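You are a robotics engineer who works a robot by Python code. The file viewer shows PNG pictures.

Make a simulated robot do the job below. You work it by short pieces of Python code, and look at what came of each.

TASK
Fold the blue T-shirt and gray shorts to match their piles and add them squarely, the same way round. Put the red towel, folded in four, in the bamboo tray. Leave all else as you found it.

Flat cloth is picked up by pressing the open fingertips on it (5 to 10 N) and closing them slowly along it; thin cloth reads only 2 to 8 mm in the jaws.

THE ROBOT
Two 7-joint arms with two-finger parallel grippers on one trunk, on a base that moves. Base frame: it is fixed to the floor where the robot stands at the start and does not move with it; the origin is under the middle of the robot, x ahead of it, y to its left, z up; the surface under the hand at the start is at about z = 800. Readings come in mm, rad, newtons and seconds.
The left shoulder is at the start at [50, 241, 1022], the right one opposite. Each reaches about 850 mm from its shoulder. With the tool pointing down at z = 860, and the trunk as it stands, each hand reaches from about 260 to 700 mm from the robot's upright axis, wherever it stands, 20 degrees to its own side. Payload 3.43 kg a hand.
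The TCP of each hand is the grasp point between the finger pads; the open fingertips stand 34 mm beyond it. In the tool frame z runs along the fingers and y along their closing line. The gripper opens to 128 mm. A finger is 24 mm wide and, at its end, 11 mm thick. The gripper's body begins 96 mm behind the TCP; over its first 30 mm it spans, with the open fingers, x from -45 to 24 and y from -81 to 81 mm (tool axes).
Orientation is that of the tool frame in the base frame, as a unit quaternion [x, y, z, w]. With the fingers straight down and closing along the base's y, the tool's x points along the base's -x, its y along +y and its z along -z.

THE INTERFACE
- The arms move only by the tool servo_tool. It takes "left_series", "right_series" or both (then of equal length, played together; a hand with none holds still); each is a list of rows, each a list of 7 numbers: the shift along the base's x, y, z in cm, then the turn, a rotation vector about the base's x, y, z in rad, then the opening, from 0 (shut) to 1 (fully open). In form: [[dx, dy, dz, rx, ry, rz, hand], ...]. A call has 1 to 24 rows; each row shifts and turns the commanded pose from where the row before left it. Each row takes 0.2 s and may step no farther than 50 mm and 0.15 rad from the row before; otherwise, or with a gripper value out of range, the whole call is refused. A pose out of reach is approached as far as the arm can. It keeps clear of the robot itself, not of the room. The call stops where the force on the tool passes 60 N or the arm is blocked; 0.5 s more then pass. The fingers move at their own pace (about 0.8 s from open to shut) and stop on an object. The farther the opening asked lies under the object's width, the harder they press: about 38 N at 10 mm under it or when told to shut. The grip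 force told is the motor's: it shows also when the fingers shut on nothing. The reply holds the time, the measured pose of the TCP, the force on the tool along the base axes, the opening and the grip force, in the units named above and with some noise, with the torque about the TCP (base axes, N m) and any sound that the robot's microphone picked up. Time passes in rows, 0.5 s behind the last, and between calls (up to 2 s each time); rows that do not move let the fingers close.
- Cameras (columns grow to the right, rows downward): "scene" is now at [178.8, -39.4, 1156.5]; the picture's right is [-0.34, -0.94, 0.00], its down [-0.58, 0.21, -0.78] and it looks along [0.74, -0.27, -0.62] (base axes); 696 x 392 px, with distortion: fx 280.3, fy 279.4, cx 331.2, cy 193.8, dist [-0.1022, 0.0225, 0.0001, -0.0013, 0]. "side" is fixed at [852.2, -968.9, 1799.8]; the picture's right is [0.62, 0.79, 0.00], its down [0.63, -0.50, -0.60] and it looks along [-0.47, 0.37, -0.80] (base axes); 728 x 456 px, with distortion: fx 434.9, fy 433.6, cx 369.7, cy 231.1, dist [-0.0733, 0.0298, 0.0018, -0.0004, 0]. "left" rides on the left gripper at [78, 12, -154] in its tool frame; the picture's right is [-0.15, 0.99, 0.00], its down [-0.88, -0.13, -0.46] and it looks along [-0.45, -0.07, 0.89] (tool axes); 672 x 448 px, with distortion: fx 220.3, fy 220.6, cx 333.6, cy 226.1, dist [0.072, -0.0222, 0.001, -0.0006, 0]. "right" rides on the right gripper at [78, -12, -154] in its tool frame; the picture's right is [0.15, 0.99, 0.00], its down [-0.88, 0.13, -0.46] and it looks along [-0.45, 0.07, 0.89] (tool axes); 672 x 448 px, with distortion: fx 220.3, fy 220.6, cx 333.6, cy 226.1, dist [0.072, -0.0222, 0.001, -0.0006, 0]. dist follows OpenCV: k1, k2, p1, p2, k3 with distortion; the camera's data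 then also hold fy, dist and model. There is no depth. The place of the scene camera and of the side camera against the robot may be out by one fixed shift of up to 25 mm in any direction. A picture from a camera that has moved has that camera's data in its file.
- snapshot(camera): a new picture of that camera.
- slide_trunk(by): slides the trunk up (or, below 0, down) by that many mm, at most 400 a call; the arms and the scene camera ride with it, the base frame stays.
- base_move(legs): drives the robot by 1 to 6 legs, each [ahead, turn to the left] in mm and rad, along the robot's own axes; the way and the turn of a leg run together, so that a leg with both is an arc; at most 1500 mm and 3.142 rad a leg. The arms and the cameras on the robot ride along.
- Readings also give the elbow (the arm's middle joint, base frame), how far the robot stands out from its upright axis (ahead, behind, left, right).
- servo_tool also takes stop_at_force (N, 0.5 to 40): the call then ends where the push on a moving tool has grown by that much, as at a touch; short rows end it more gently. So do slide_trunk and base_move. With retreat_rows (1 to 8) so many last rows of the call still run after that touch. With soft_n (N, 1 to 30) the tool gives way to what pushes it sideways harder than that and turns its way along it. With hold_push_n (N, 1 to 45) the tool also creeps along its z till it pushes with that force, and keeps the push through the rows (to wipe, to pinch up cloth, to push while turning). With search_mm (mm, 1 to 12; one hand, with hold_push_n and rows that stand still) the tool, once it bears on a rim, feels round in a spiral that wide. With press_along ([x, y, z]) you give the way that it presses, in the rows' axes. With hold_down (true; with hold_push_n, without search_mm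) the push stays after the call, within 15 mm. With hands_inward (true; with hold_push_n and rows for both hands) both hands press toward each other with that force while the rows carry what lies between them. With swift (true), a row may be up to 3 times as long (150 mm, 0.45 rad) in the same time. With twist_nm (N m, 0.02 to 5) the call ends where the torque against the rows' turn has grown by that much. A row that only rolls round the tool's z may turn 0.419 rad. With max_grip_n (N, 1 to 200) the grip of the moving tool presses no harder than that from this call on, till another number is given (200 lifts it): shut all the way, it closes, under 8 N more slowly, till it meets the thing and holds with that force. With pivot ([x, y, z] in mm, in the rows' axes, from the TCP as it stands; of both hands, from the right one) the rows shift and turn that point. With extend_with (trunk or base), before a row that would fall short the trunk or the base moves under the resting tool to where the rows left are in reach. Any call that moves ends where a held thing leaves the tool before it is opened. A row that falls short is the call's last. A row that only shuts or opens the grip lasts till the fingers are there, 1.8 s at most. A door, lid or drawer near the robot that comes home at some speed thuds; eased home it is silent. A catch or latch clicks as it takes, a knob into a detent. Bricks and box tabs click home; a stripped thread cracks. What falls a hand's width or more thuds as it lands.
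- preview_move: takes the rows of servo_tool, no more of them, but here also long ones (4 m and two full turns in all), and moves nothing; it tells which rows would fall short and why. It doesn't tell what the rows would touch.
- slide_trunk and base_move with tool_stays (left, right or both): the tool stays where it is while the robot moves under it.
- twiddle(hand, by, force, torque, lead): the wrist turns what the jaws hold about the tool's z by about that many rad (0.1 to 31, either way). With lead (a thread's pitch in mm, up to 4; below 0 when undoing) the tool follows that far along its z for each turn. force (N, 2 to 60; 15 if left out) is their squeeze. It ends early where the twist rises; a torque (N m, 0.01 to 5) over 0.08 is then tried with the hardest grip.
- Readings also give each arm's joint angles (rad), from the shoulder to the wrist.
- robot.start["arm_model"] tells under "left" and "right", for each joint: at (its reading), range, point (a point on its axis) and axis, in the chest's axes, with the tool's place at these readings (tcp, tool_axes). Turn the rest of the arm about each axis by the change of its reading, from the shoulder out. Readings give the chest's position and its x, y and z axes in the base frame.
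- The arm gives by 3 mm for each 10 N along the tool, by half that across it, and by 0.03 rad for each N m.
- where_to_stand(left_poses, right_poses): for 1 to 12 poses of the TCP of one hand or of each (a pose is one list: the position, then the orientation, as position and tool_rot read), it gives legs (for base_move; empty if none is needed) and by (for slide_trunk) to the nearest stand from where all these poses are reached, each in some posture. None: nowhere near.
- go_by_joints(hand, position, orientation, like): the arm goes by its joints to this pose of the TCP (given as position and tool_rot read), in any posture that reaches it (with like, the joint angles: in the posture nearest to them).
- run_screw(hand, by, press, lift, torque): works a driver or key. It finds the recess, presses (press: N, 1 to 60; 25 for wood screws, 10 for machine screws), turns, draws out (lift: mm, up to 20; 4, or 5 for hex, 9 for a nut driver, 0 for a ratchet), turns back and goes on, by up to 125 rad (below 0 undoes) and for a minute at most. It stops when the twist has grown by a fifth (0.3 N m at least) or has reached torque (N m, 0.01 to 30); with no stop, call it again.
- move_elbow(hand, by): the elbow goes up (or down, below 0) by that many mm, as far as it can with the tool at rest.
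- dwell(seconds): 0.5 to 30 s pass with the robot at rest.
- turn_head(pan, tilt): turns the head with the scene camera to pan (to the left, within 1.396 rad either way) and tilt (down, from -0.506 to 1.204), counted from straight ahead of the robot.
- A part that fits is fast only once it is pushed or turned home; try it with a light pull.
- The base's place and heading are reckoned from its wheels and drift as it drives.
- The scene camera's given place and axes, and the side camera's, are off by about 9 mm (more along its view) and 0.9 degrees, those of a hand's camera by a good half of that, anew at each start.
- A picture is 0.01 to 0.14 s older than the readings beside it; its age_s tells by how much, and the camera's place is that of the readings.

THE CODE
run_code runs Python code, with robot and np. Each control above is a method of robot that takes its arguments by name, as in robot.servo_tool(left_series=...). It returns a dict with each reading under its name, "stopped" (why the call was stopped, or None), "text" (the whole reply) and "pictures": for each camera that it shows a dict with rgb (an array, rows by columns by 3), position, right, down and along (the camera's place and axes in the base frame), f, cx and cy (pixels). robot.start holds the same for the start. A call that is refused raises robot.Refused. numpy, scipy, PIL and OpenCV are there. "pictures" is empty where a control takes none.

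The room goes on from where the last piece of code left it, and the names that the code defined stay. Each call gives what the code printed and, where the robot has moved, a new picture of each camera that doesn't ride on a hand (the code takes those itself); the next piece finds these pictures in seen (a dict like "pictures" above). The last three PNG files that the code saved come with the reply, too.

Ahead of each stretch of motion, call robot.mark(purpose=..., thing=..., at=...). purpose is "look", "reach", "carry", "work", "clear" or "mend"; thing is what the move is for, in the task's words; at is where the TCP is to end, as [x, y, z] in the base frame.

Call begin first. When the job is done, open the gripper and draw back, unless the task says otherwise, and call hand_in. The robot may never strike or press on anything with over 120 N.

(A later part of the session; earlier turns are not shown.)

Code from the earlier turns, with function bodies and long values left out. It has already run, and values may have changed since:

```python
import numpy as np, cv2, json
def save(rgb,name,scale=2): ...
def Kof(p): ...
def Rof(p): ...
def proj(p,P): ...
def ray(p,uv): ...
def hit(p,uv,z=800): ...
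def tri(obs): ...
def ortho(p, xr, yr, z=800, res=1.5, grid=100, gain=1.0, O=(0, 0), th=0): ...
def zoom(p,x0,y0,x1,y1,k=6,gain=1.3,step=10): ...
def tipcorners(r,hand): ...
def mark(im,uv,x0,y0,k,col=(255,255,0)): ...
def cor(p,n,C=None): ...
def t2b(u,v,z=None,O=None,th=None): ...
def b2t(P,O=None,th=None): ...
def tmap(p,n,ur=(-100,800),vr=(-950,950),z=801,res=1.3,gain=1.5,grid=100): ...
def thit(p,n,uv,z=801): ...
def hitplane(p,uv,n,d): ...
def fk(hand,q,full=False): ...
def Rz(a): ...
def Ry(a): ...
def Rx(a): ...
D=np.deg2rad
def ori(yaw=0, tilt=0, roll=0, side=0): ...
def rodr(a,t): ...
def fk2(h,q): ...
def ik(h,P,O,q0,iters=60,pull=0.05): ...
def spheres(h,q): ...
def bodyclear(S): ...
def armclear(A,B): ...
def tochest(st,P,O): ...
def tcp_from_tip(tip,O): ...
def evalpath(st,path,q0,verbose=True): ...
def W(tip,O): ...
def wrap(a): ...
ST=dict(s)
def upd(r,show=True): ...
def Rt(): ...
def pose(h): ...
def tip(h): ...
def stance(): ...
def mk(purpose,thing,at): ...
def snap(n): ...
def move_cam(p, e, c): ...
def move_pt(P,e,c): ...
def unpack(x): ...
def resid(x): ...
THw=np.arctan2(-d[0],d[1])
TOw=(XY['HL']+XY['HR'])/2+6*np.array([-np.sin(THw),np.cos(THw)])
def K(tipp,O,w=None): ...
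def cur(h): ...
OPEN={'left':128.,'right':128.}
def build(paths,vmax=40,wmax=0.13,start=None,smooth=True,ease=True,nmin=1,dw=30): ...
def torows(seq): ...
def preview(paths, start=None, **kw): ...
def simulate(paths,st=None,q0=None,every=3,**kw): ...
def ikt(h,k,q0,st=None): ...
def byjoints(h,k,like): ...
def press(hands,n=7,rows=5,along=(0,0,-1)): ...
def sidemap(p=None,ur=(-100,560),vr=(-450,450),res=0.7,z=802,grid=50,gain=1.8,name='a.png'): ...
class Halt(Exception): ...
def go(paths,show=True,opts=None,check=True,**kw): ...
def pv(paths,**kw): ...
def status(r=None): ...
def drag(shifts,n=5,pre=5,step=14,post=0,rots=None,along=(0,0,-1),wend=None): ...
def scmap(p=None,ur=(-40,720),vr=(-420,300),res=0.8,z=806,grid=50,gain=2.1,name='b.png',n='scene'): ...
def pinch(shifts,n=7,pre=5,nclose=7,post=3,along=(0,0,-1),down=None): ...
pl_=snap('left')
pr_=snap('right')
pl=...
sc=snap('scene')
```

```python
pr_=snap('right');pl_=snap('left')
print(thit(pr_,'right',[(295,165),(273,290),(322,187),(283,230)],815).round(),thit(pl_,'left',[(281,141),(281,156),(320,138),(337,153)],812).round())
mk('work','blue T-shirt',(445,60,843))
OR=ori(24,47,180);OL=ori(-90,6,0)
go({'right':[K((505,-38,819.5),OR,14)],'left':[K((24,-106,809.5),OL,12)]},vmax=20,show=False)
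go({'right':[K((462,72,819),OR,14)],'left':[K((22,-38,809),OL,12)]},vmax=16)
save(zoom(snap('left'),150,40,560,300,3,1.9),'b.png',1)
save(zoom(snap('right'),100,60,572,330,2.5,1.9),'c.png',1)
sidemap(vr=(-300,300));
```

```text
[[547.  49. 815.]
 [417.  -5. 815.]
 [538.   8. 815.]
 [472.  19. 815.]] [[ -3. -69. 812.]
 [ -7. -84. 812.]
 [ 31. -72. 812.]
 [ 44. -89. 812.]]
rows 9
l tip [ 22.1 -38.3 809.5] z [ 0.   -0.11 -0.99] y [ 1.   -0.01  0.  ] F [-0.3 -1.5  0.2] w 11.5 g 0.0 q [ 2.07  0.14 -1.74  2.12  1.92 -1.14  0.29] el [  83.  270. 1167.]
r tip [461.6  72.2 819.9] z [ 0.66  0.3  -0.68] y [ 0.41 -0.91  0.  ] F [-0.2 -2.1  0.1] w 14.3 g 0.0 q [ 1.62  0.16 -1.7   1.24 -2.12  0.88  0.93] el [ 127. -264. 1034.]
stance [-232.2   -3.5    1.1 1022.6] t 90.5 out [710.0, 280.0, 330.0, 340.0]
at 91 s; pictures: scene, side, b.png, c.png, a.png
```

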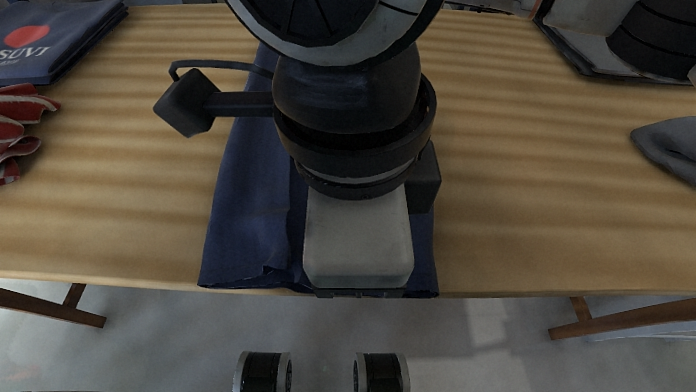

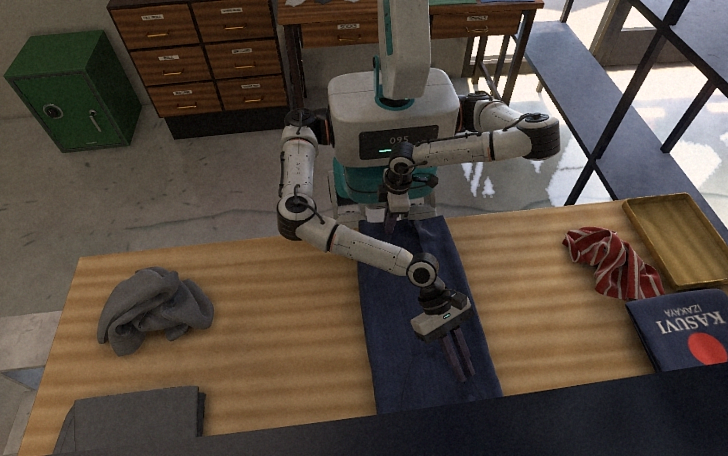

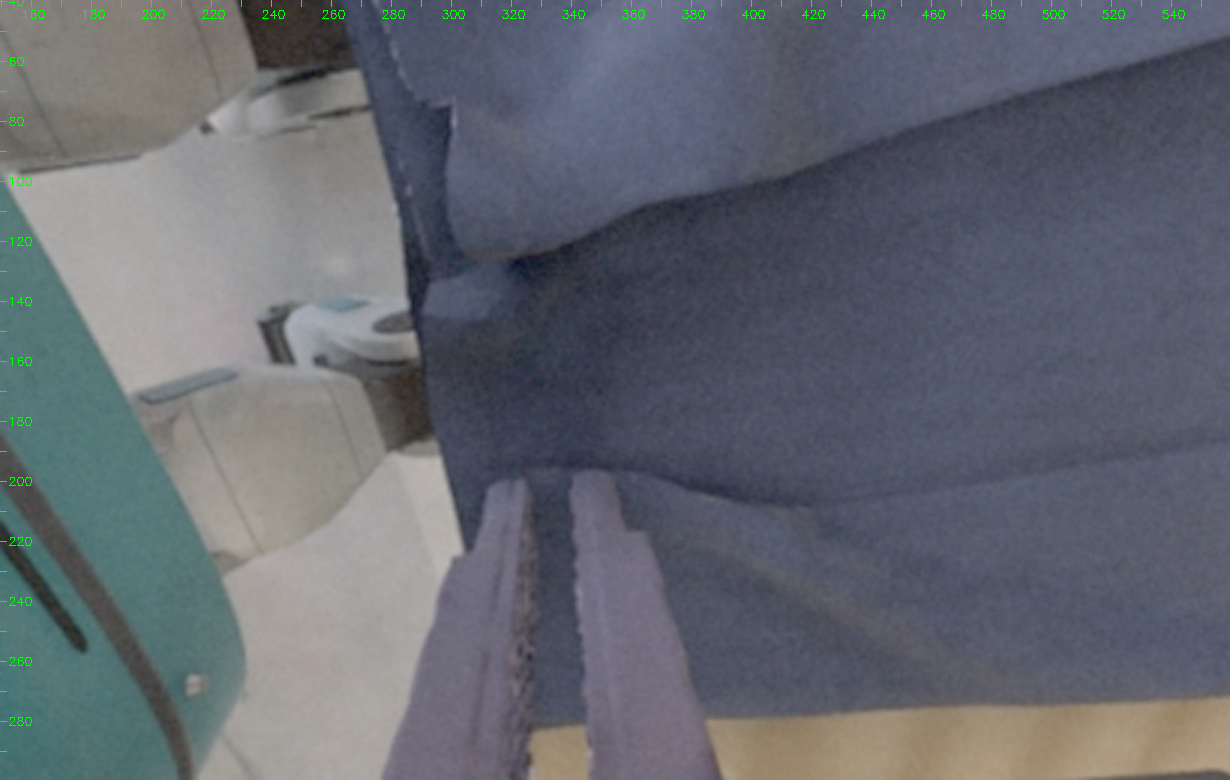

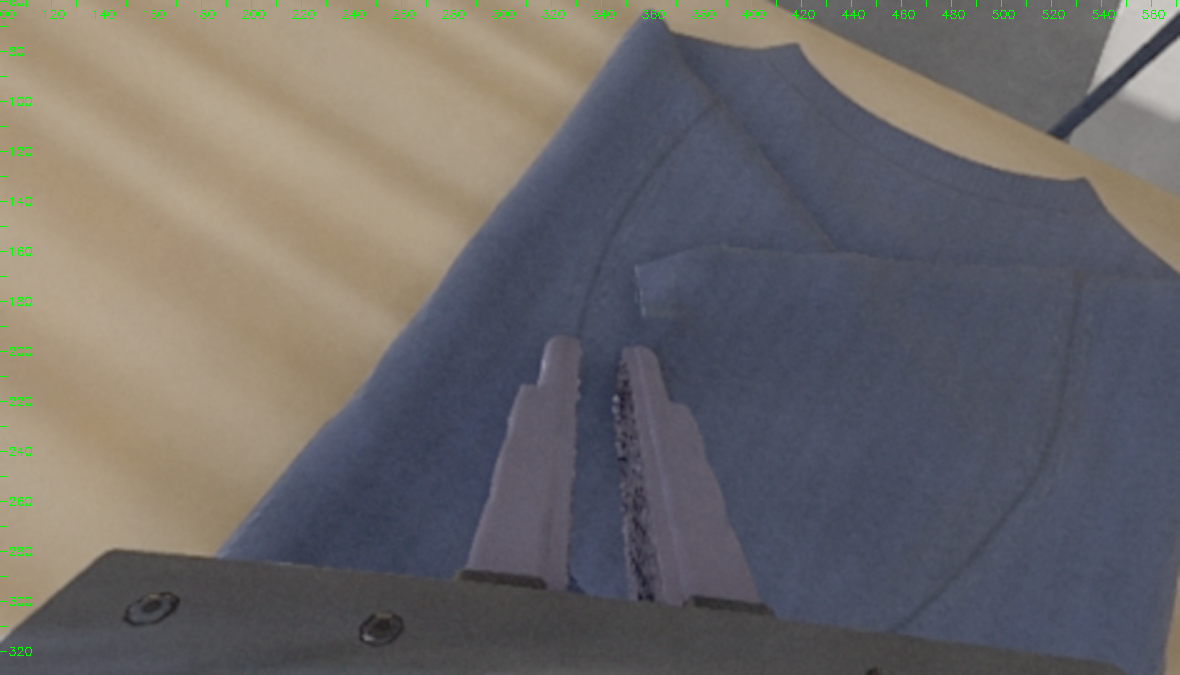

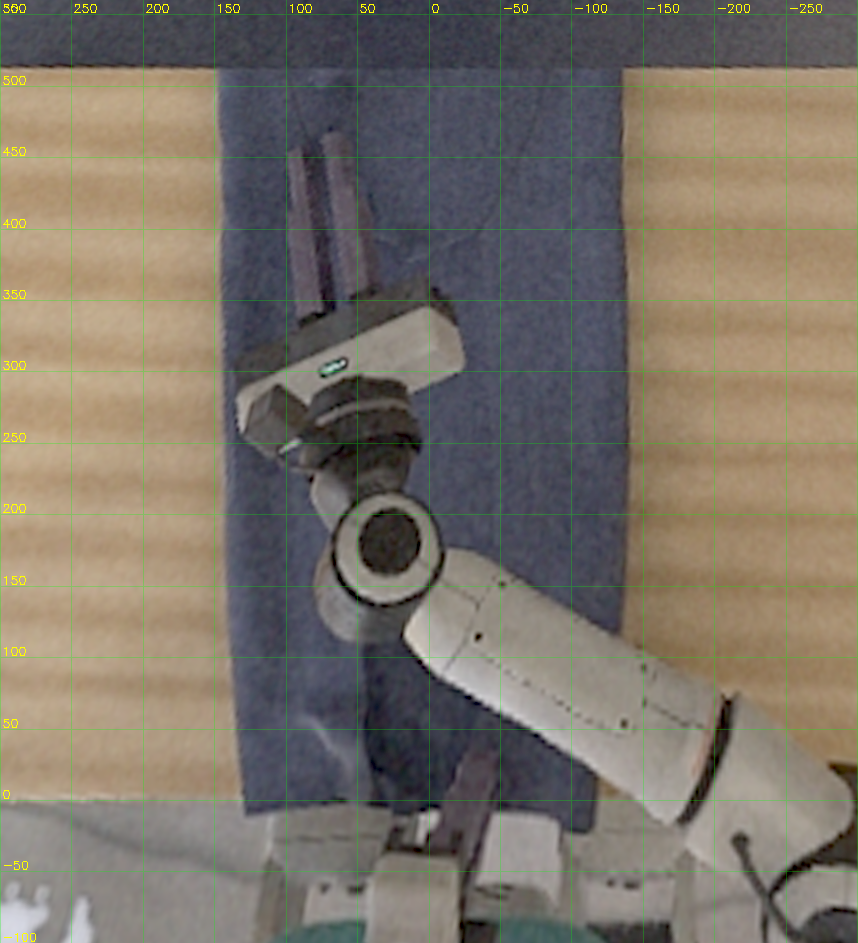

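```python
mk('reach','blue T-shirt',(20,120,860))
OL=ori(-90,30,0);OR=ori(90,30,180)
pl={'left':[K((24,-10,845),ori(-90,12,0),20),K((22,70,850),ori(-90,24,0),30),K((20,102,836),OL,32)],
    'right':[K((430,30,865),ori(30,44,180),20),K((170,-85,880),ori(70,32,180),30),K((20,-88,836),OR,32)]}
simulate(pl,every=3,vmax=42)
go(pl,vmax=42)
save(zoom(snap('left'),150,60,560,300,3,1.9),'b.png',1)
save(zoom(snap('right'),150,60,560,330,3,1.9),'c.png',1)
scmap(vr=(-250,250),name='a.png');
```

```text
0 l e=0/0.00 q=[ 2.   0.2 -1.7  2.1  1.9 -1.2  0.3] el=[  89.  271. 1162.] body=28 | r e=0/0.00 q=[ 1.6  0.2 -1.7  1.3 -2.1  0.9  0.9] el=[ 132. -267. 1035.] body=115 arms=99
3 l e=0/0.00 q=[ 2.   0.5 -1.6  2.3  1.9 -1.2  0.2] el=[  71.  362. 1143.] body=32 | r e=0/0.00 q=[ 1.7  0.5 -1.6  1.6 -1.9  1.   0.6] el=[ 109. -357. 1064.] body=150 arms=144
6 l e=0/0.00 q=[ 1.9  0.7 -1.6  2.4  1.9 -1.2  0.1] el=[  44.  427. 1110.] body=32 | r e=0/0.00 q=[ 1.7  0.8 -1.6  1.9 -1.6  1.   0.3] el=[  54. -447. 1063.] body=186 arms=144
9 l e=9/0.02 q=[ 1.8  0.9 -1.5  2.5  1.9 -1.2 -0. ] el=[  -1.  481. 1076.] body=39 | r e=0/0.00 q=[ 1.8  1.  -1.5  2.2 -1.3  1.2  0. ] el=[   4. -493. 1059.] body=145 arms=188
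12 l e=30/0.08 q=[ 1.7  1.2 -1.5  2.5  1.9 -1.2 -0.2] el=[ -57.  520. 1045.] body=65 | r e=23/0.06 q=[ 1.7  1.2 -1.4  2.5 -1.3  1.1 -0.1] el=[ -30. -516. 1044.] body=70 arms=188
13 l e=32/0.08 q=[ 1.7  1.2 -1.5  2.5  1.9 -1.1 -0.3] el=[ -67.  525. 1040.] body=69 | r e=45/0.11 q=[ 1.7  1.2 -1.4  2.5 -1.3  1.1 -0.1] el=[ -36. -519. 1040.] body=73 arms=197
Traceback (most recent call last):
  File "code50", line 7, in <module>
    go(pl,vmax=42)
    ~~^^^^^^^^^^^^
  File "code32", line 10, in go
    if 'every row is in reach' not in t: raise Halt('preview (rows %d-%d of %d): '%(i,j,N)+t)
                                         ^^^^^^^^^^^^^^^^^^^^^^^^^^^^^^^^^^^^^^^^^^^^^^^^^^^^
Halt: preview (rows 0-13 of 13): left hand would fall short: row 11, 12 (row 11: joint 4 at its end (1 is at the shoulder); short by 9.0 mm and 0.017 rad; the last pose is in reach with the trunk moved by -50.0 mm; with extend_with the robot looks for a place from which the rows are in reach)
right hand would fall short: row 12, 13 (row 12: joint 4 at its end (1 is at the shoulder); short by 5.0 mm and 0.0 rad; the last pose is in reach with the trunk moved by -100.0 mm; with extend_with the robot looks for a place from which the rows are in reach)
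at 91 s; pictures: scene, side
```

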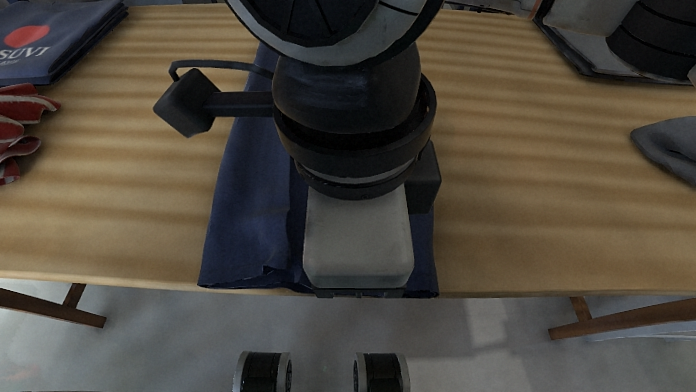

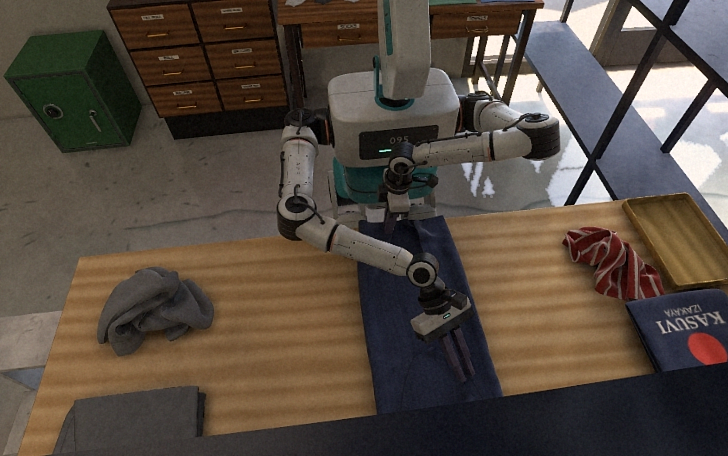

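```python
def OC(p,yaw=0,side=0): return Rz(D(yaw))@Ry(-D(p))@Rx(D(side))@ori(-90,0,0)
def KA(A,O,w,wc=None):
    # key from the inner tip edge of the upper (+y) finger
    return K(np.array(A,float)-O[:,1]*(w if wc is None else wc)/2,O,w)
stB=(-500,-3.5,1.1,1022)
st0={'left':K((22-268,-20,860),ori(-90,8,0),12),'right':K((440-268,40,865),ori(30,44,180),14)}
pl={'left':[K((-60,90,860),OC(40),40),KA((22,110,815),OC(62),44),KA((0,110,805),OC(62),4),K((-20,110,900),OC(50),0),K((-120,112,1030),OC(5),0),K((60,112,1105),OC(0),0)],
    'right':[K((90,-70,860),OC(52,10),40),KA((22,-95,815),OC(62),44),KA((0,-95,805),OC(62),4),K((-20,-95,900),OC(50),0),K((-120,-97,1030),OC(5),0),K((60,-97,1105),OC(0),0)]}
simulate(pl,st=stB,start=st0,every=2,vmax=42);
```

```text
0 l e=0/0.00 q=[ 2.1  0.3 -1.6  2.2  2.  -1.2  0.2] el=[-195.  310. 1177.] body=29 | r e=0/0.00 q=[ 1.7  0.3 -1.6  1.4 -1.9  0.9  0.7] el=[-145. -312. 1061.] body=132 arms=125
2 l e=0/0.00 q=[ 2.1  0.3 -1.6  2.2  1.9 -1.3  0.3] el=[-198.  323. 1176.] body=27 | r e=0/0.00 q=[ 1.7  0.3 -1.7  1.4 -1.9  1.   0.6] el=[-148. -320. 1068.] body=135 arms=127
4 l e=0/0.00 q=[ 2.1  0.4 -1.6  2.3  1.8 -1.3  0.3] el=[-205.  339. 1177.] body=30 | r e=0/0.00 q=[ 1.8  0.4 -1.7  1.5 -2.   1.   0.4] el=[-153. -333. 1077.] body=140 arms=118
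6 l e=0/0.00 q=[ 2.1  0.4 -1.7  2.3  1.7 -1.4  0.3] el=[-209.  352. 1175.] body=39 | r e=0/0.00 q=[ 1.8  0.4 -1.8  1.6 -2.1  1.   0.3] el=[-160. -348. 1086.] body=145 arms=102
8 l e=0/0.00 q=[ 2.1  0.5 -1.7  2.3  1.5 -1.4  0.3] el=[-212.  363. 1171.] body=55 | r e=0/0.00 q=[ 1.8  0.5 -1.8  1.8 -2.2  1.1  0.2] el=[-168. -364. 1093.] body=151 arms=90
10 l e=0/0.00 q=[ 2.1  0.5 -1.8  2.4  1.3 -1.4  0.3] el=[-212.  372. 1162.] body=75 | r e=0/0.00 q=[ 1.9  0.5 -1.9  1.9 -2.3  1.1  0.1] el=[-177. -381. 1097.] body=157 arms=60
12 l e=0/0.00 q=[ 2.   0.5 -1.9  2.4  1.  -1.4  0.4] el=[-204.  378. 1142.] body=84 | r e=0/0.00 q=[ 1.8  0.6 -1.9  2.1 -2.5  1.2  0.1] el=[-181. -393. 1088.] body=163 arms=48
14 l e=0/0.00 q=[ 1.8  0.5 -2.1  2.3  0.4 -1.5  0.5] el=[-180.  373. 1076.] body=95 | r e=0/0.00 q=[ 1.7  0.5 -2.   2.3 -2.8  1.6  0.4] el=[-164. -373. 1047.] body=102 arms=61
16 l e=0/0.00 q=[ 1.8  0.5 -2.1  2.4  0.4 -1.6  0.5] el=[-181.  379. 1064.] body=77 | r e=0/0.00 q=[ 1.7  0.5 -2.1  2.4 -2.7  1.7  0.5] el=[-160. -359. 1063.] body=73 arms=58
18 l e=0/0.00 q=[ 2.   0.6 -1.8  2.4  0.9 -1.5  0.3] el=[-210.  403. 1120.] body=88 | r e=0/0.00 q=[ 2.   0.5 -1.8  2.4 -2.2  1.6  0.3] el=[-189. -384. 1129.] body=84 arms=58
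20 l e=0/0.00 q=[ 2.1  0.6 -1.6  2.2  1.4 -1.5  0. ] el=[-235.  410. 1158.] body=76 | r e=0/0.00 q=[ 2.1  0.6 -1.6  2.2 -1.7  1.5  0.1] el=[-217. -396. 1167.] body=68 arms=58
22 l e=0/0.00 q=[ 2.2  0.6 -1.5  2.   1.8 -1.6 -0.2] el=[-245.  404. 1182.] body=82 | r e=0/0.00 q=[ 2.2  0.6 -1.5  2.  -1.3  1.6 -0.1] el=[-230. -392. 1190.] body=74 arms=60
24 l e=0/0.00 q=[ 2.3  0.5 -1.5  1.8  2.1 -1.8 -0.3] el=[-244.  386. 1197.] body=98 | r e=0/0.00 q=[ 2.3  0.5 -1.5  1.8 -1.   1.8 -0.2] el=[-233. -377. 1205.] body=98 arms=62
26 l e=0/0.00 q=[ 2.3  0.4 -1.6  1.4  2.1 -1.9 -0.5] el=[-233.  345. 1212.] body=129 | r e=0/0.00 q=[ 2.3  0.4 -1.6  1.4 -1.   1.9 -0.5] el=[-226. -338. 1221.] body=127 arms=62
28 l e=4/0.02 q=[ 2.3  0.1 -1.8  0.8  2.1 -2.  -0.9] el=[-221.  269. 1224.] body=94 | r e=2/0.01 q=[ 2.3  0.2 -1.8  0.8 -1.   2.  -0.8] el=[-212. -267. 1226.] body=94 arms=61
30 l e=10/0.14 q=[ 2.3 -0.  -1.9  0.4  2.1 -1.9 -1.1] el=[-210.  209. 1211.] body=67 | r e=9/0.13 q=[ 2.3 -0.1 -1.9  0.4 -0.9  1.9 -1.1] el=[-204. -204. 1213.] body=66 arms=63
at 91 s; pictures: none, as the robot has not moved
```

```python
mk('clear','blue T-shirt',(30,-15,895))
go({'left':[K((30,-15,865),ori(-90,6,0),20)],'right':[K((420,0,880),ori(35,44,180),24)]},vmax=35,show=False)
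mk('reach','blue T-shirt',(-238,-15,895))
upd(robot.base_move(legs=[[-268,-D(1.0)]]),False)
upd(robot.turn_head(pan=0,tilt=0.62),False)
mk('reach','blue T-shirt',(-25,110,830))
pl={'left':[K((-110,80,865),OC(35,-5),40),KA((15,110,840),OC(57,-8),44)],
    'right':[K((90,-70,870),OC(50,18),40),KA((15,-95,840),OC(57,8),44)]}
go(pl,vmax=45)
pl_=snap('left');pr_=snap('right');sc=snap('scene')
save(zoom(pl_,100,0,572,330,2.5,1.7),'b.png',1)
save(zoom(pr_,100,0,572,330,2.5,1.9),'c.png',1)
save(np.hstack([scmap(sc,ur=(-60,720),vr=(-300,300),res=1,z=803,name=None),sidemap(ur=(-60,720),vr=(-300,300),res=1,z=803,name=None)]),'a.png',1)
```

```text
rows 15
l tip [  3.1 111.4 822. ] z [ 0.83 -0.11 -0.54] y [ 0.54 -0.08  0.84] F [-1.1 -3.7 -0.6] w 42.3 g 0.1 q [ 2.    0.61 -2.23  2.42  0.45 -1.29  0.44] el [-206.  403. 1119.]
r tip [  3.3 -96.6 822.3] z [ 0.83  0.12 -0.54] y [0.54 0.07 0.84] F [ 0.6 -0.7  1.1] w 42.3 g 0.0 q [ 1.78  0.62 -2.    2.39 -2.7   1.42  0.31] el [-189. -411. 1069.]
stance [-501.8   -6.1   -0.1 1022.2] t 98.7 out [520.0, 280.0, 480.0, 470.0]
at 99 s; pictures: scene, side, b.png, c.png, a.png
```

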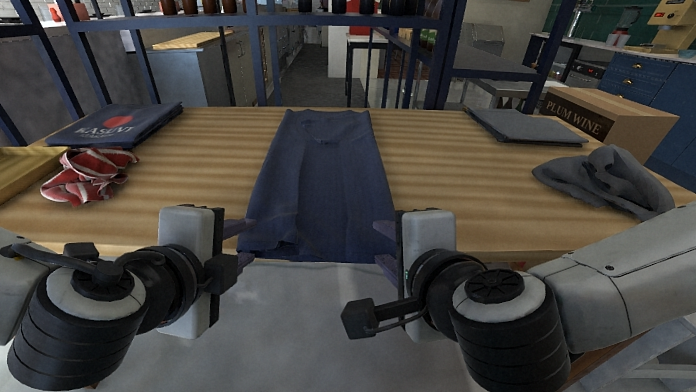

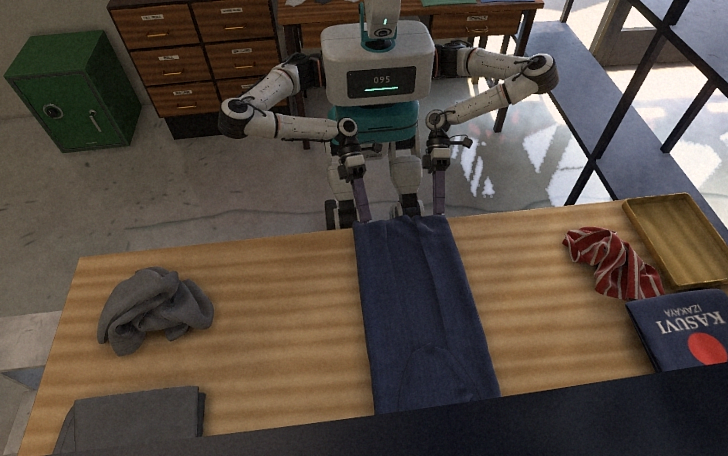

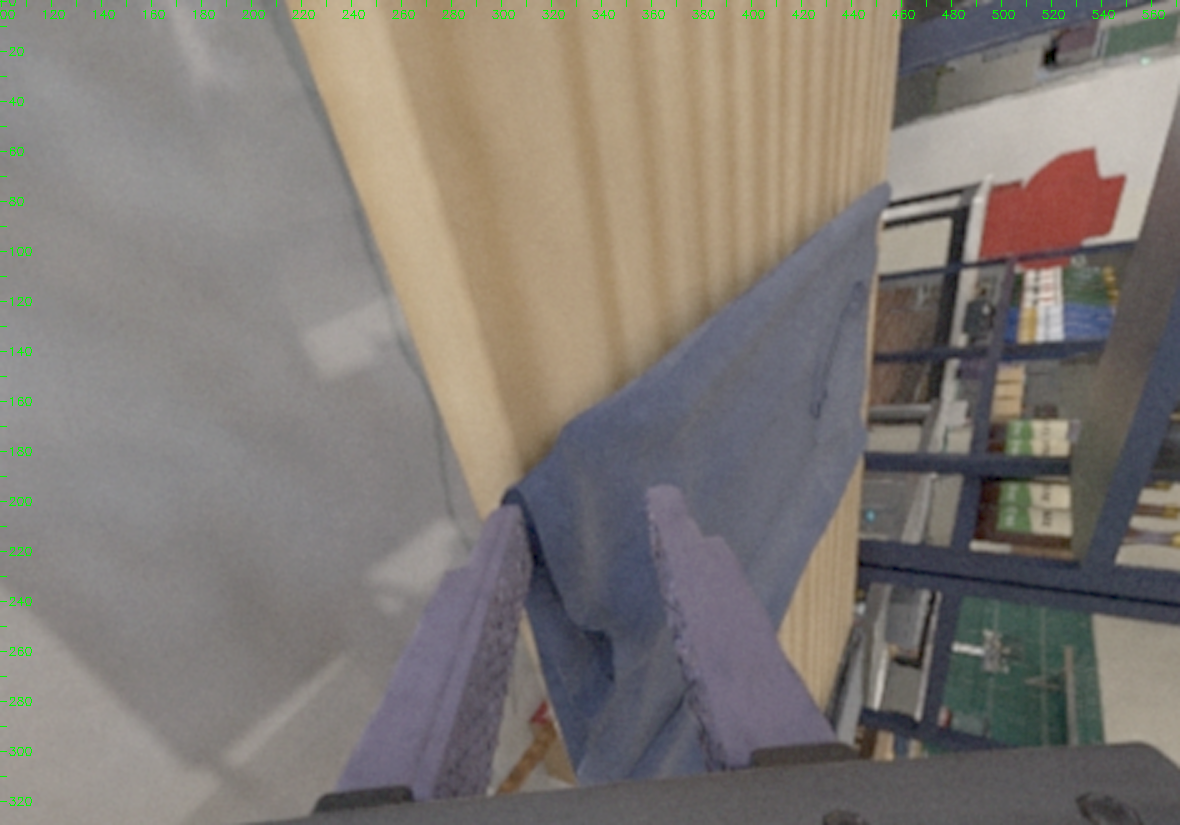

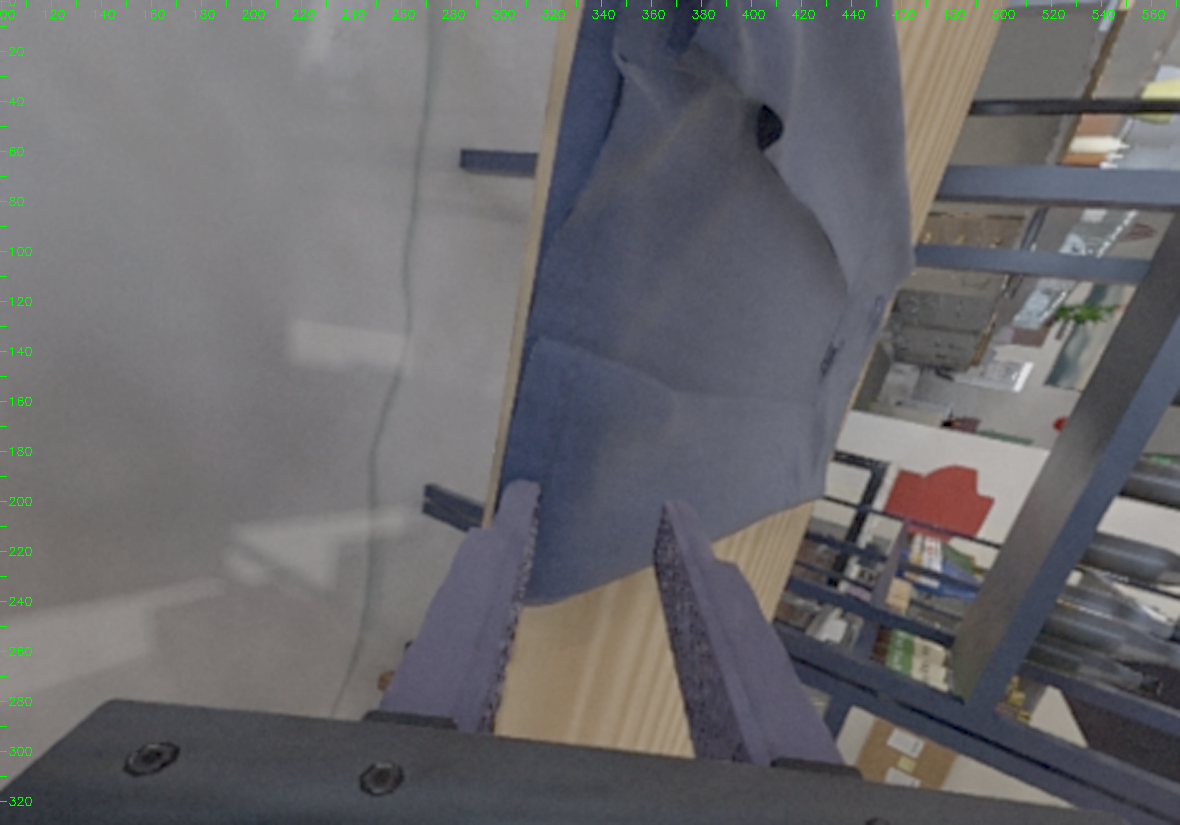

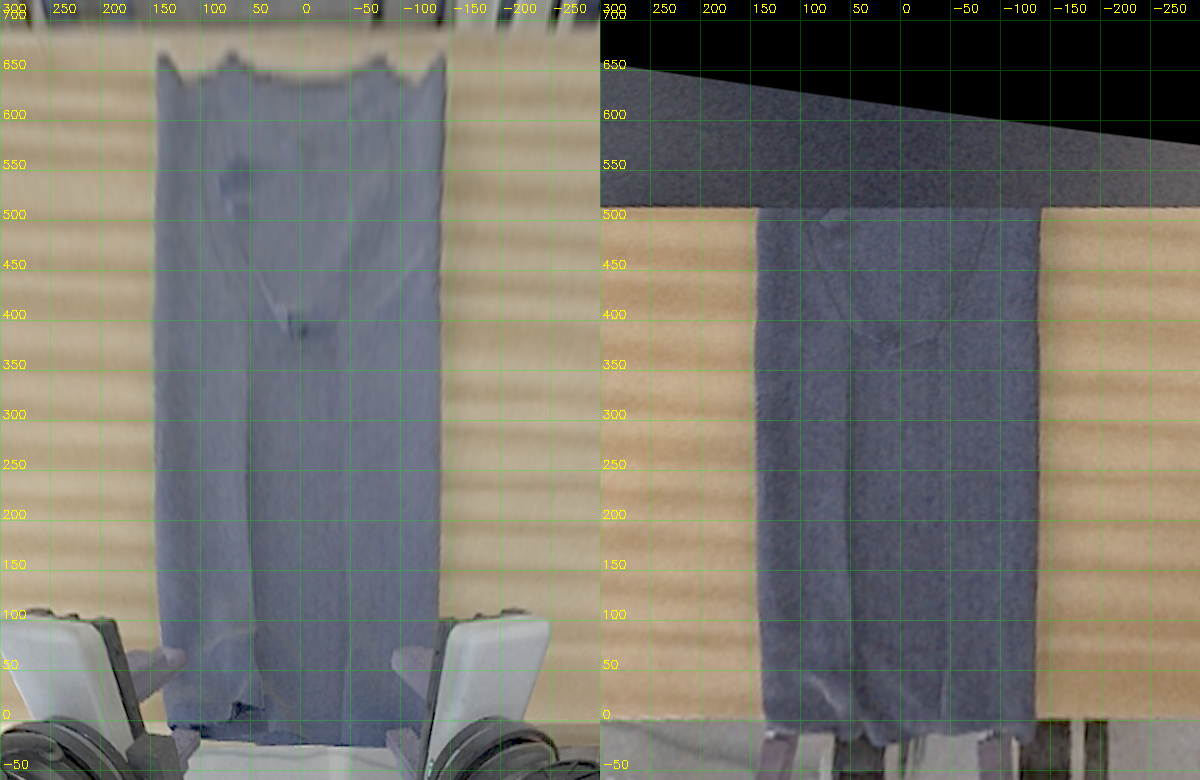

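```python
a=tmap(pl_,'left',(-60,80),(-50,350),z=800,res=0.3,grid=20,gain=1.3)
b=tmap(sc,'scene',(-80,60),(-900,900),z=800,res=1.35,grid=20,gain=1.3)
b=cv2.resize(b,(a.shape[1],400))
save(np.vstack([a,b]),'a.png',1)
print('bottom edge in left cam',thit(pl_,'left',[(214.5,0),(250,95),(291,203)],775).round(1))
print('bottom edge in right cam',thit(pr_,'right',[(322,10),(308,110),(292,210)],775).round(1))
sd=snap('side')
im=zoom(sd,340,180,470,240,10,2.0);TT=np.r_[tipcorners(ST,'left'),tipcorners(ST,'right')];mark(im,proj(cor(sd,'side'),np.array([t2b(*b2t(p),O=TOw,th=THw) for p in TT])),340,180,10);save(im,'b.png',1)
```

```text
bottom edge in left cam [[ -0.5 253.9 775. ]
 [ -1.  205.3 775. ]
 [ -0.8 115.3 775. ]]
bottom edge in right cam [[  -3.8   42.3  775. ]
 [  -2.9  -22.4  775. ]
 [  -3.9 -112.1  775. ]]
at 99 s; pictures: a.png, b.png
```

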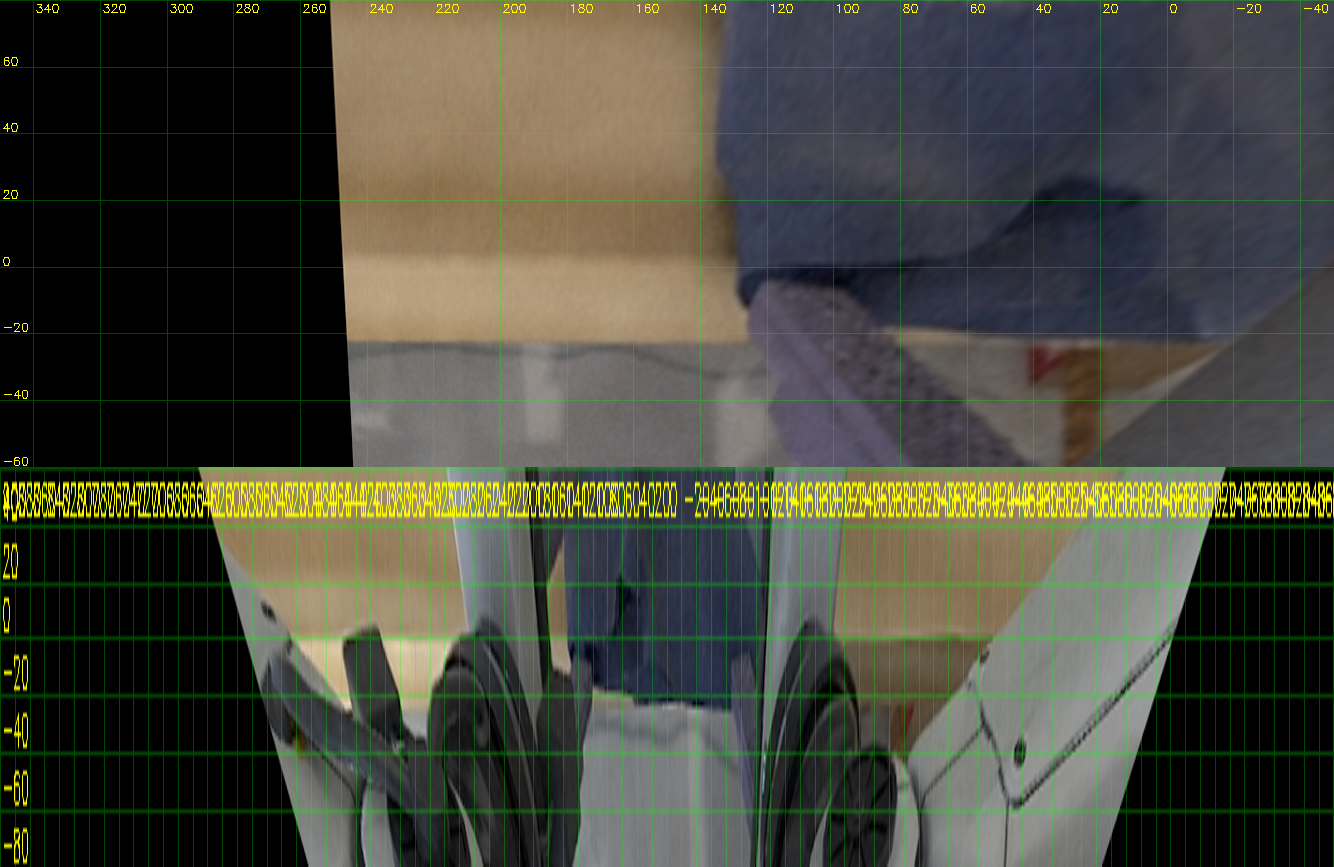

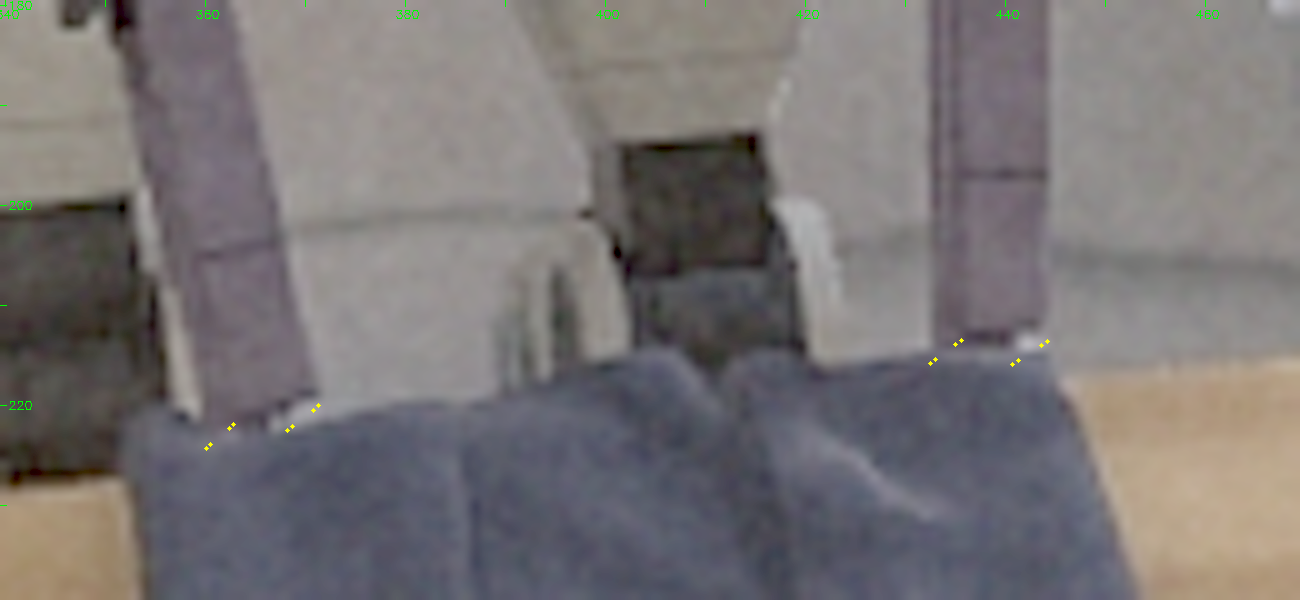

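```python
OL=OC(57,-8);OR=OC(57,8)
mk('reach','blue T-shirt',(-25,110,805))
go({'left':[KA((-10,111,832),OL,48),KA((-8,111,818),OL,48),KA((17,111,814),OL,48),KA((18,111,807),OL,48)],
    'right':[KA((-10,-102,832),OR,48),KA((-8,-102,818),OR,48),KA((17,-102,814),OR,48),KA((18,-102,807),OR,48)]},vmax=16,show=False)
press(['left','right'],n=5,rows=5)
pl_=snap('left');pr_=snap('right')
save(np.hstack([zoom(pl_,230,120,430,300,3.4,1.7),zoom(pr_,230,120,430,300,3.4,1.9)]),'b.png',1)
```

```text
TEXT: ['left_mean force: [-2.35, -2.0, 1.9]', 'right_mean force: [-0.83, 0.22, 3.47]']
l tip [  6.1 112.8 783.3] z [ 0.84 -0.12 -0.53] y [ 0.53 -0.07  0.85] F [-1.  -2.2  3.5] w 48.6 g 1.9 q [ 1.82  0.63 -2.24  2.38  0.28 -1.33  0.45] el [-195.  406. 1076.]
r tip [   5.6 -103.9  784.5] z [ 0.83  0.11 -0.55] y [0.54 0.08 0.84] F [-0.5 -1.   5. ] w 46.9 g 1.5 q [ 1.69  0.62 -2.07  2.35 -2.82  1.42  0.34] el [-186. -410. 1044.]
stance [-501.8   -6.1   -0.1 1022.3] t 102.5 out [530.0, 280.0, 480.0, 480.0]
at 102 s; pictures: scene, side, b.png
```

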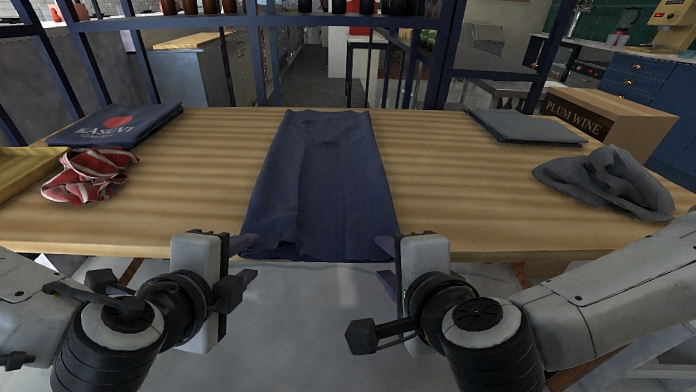

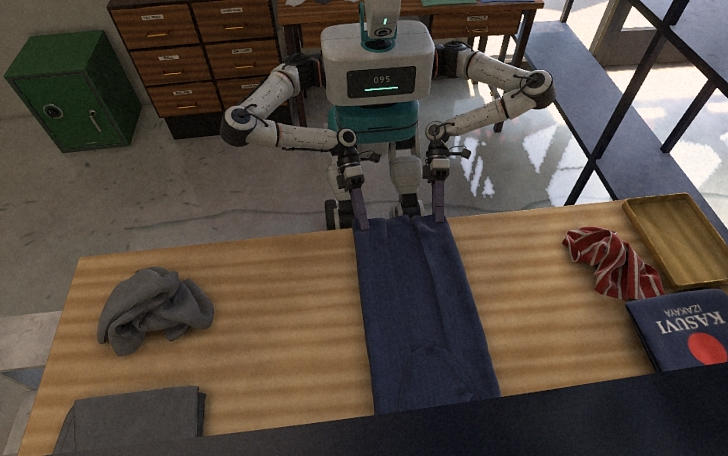

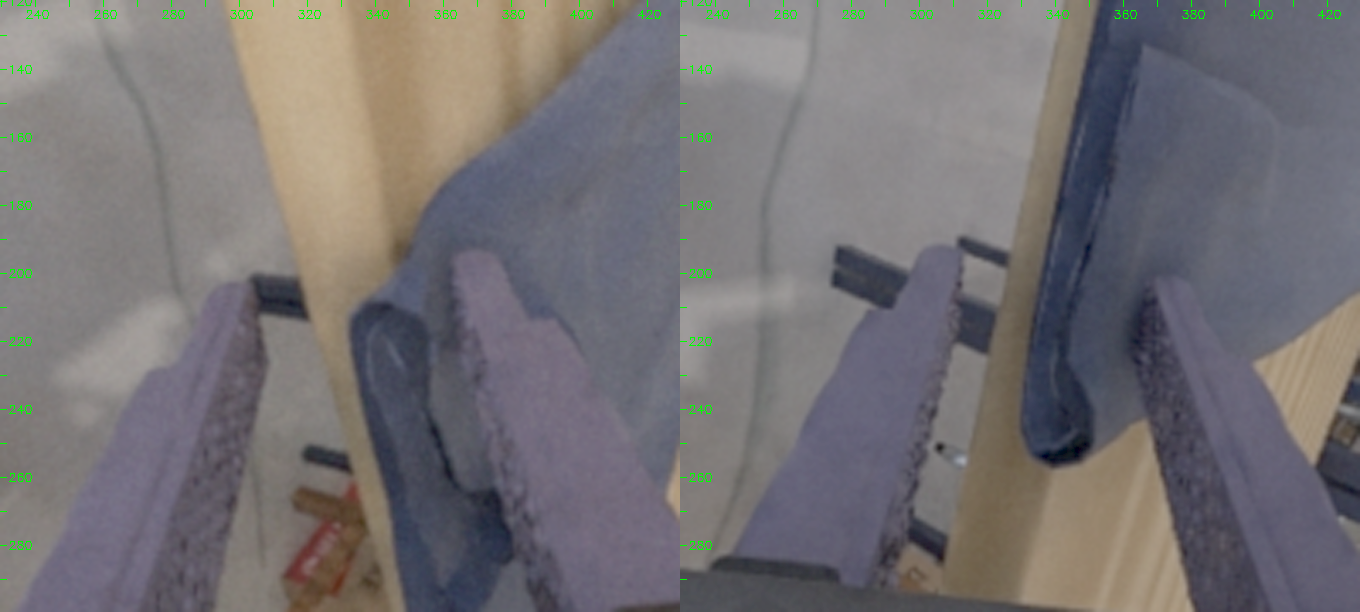

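```python
drag({'left':(-16,0),'right':(-16,0)},n=5,pre=0,step=6)
go({'left':[KA((-1,112,806),OL,30),KA((-4,112,806),OL,14),KA((-5,112,806),OL,0,4),KA((-5,112,806.2),OL,0,4)],
    'right':[KA((-1,-102,806),OR,30),KA((-4,-102,806),OR,14),KA((-5,-102,806),OR,0,4),KA((-5,-102,806.2),OR,0,4)]},dw=16,vmax=10,ease=False,smooth=False)
pl_=snap('left');pr_=snap('right')
save(np.hstack([zoom(pl_,230,120,430,300,3.4,1.7),zoom(pr_,230,120,430,300,3.4,1.9)]),'b.png',1)
```

```text
l tip [ -8.3 112.3 782.9] z [ 0.84 -0.12 -0.53] y [ 0.53 -0.07  0.85] F [ 2.  -2.5  5.3] w 49.3 g 2.8 q [ 1.81  0.62 -2.24  2.42  0.26 -1.38  0.47] el [-194.  405. 1071.]
r tip [  -8.7 -104.   784.4] z [ 0.83  0.11 -0.54] y [0.54 0.08 0.84] F [ 2.5 -0.8  3.8] w 46.9 g 2.1 q [ 1.68  0.61 -2.07  2.4  -2.84  1.47  0.35] el [-185. -410. 1041.]
stance [-501.7   -6.    -0.1 1022.3] t 103.5 out [510.0, 280.0, 480.0, 470.0]
rows 4
l tip [ -8.6 112.1 801.4] z [ 0.82 -0.12 -0.56] y [ 0.55 -0.08  0.83] F [-3.  -3.1  0.6] w 4.2 g 38.2 q [ 1.88  0.64 -2.19  2.44  0.39 -1.35  0.41] el [-201.  409. 1089.]
r tip [  -7.6 -102.2  804.3] z [ 0.83  0.12 -0.55] y [0.54 0.08 0.84] F [-2.1 -0.4  1.1] w 4.5 g 37.7 q [ 1.73  0.63 -2.02  2.41 -2.76  1.45  0.32] el [-189. -413. 1054.]
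stance [-501.7   -6.    -0.1 1022.3] t 105.2 out [500.0, 280.0, 480.0, 480.0]
at 105 s; pictures: scene, side, b.png
```

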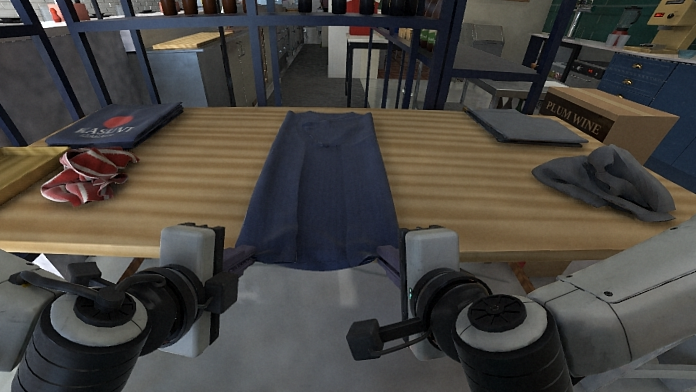

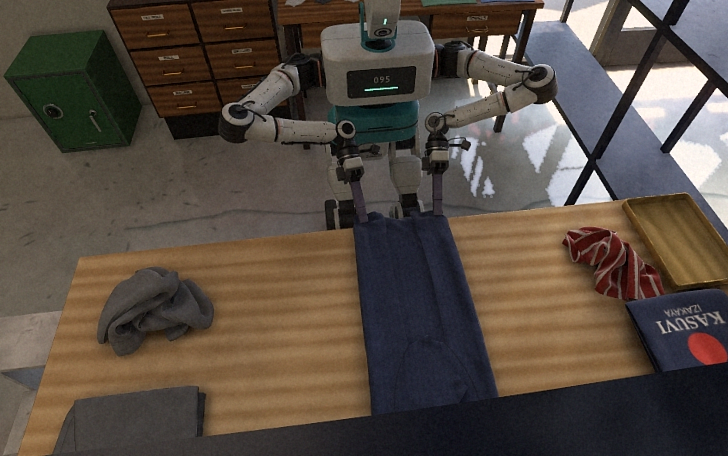

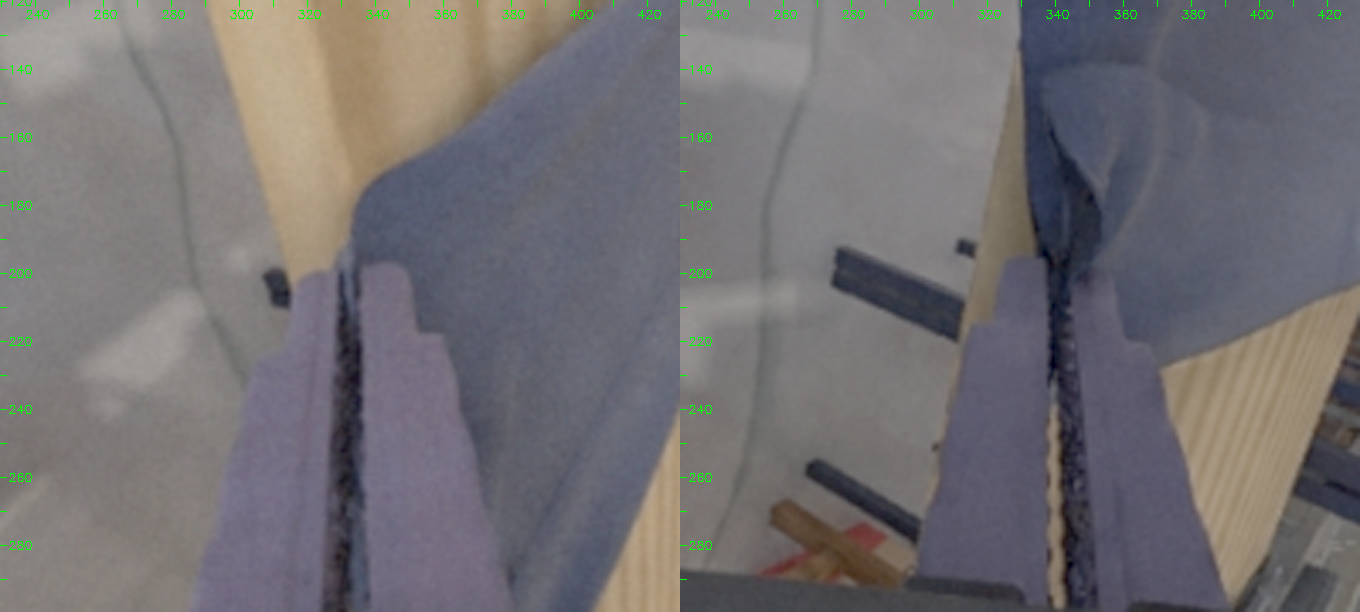

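```python
mk('work','blue T-shirt',(-105,114,1070))
pl={'left':[K((-25,113,880),OC(52,-6),0),K((-85,115,980),OC(32,-3),0),K((-90,115,1040),OC(25,0),0)],
    'right':[K((-25,-103,880),OC(52,6),0),K((-85,-105,980),OC(32,3),0),K((-90,-105,1040),OC(25,0),0)]}
go(pl,vmax=30)
sc=snap('scene')
save(np.hstack([scmap(sc,ur=(-60,720),vr=(-300,300),res=1,z=803,name=None),sidemap(ur=(-60,720),vr=(-300,300),res=1,z=803,name=None)]),'a.png',1)
```

```text
rows 10
l tip [ -89.7  115.4 1039.1] z [ 0.42  0.   -0.91] y [0.91 0.   0.42] F [ 0.5 -1.4 -1.2] w 3.8 g 37.7 q [ 2.46  0.62 -1.66  1.94  1.98 -1.6  -0.26] el [-283.  399. 1228.]
r tip [ -90.5 -104.8 1038.5] z [ 0.43  0.   -0.91] y [ 0.91 -0.    0.43] F [ 0.2  0.4 -1.2] w 4.2 g 38.3 q [ 2.25  0.55 -1.41  1.92 -1.27  1.76 -0.16] el [-237. -392. 1198.]
stance [-501.8   -6.1   -0.1 1022.7] t 107.8 out [420.0, 280.0, 460.0, 450.0]
at 108 s; pictures: scene, side, a.png
```

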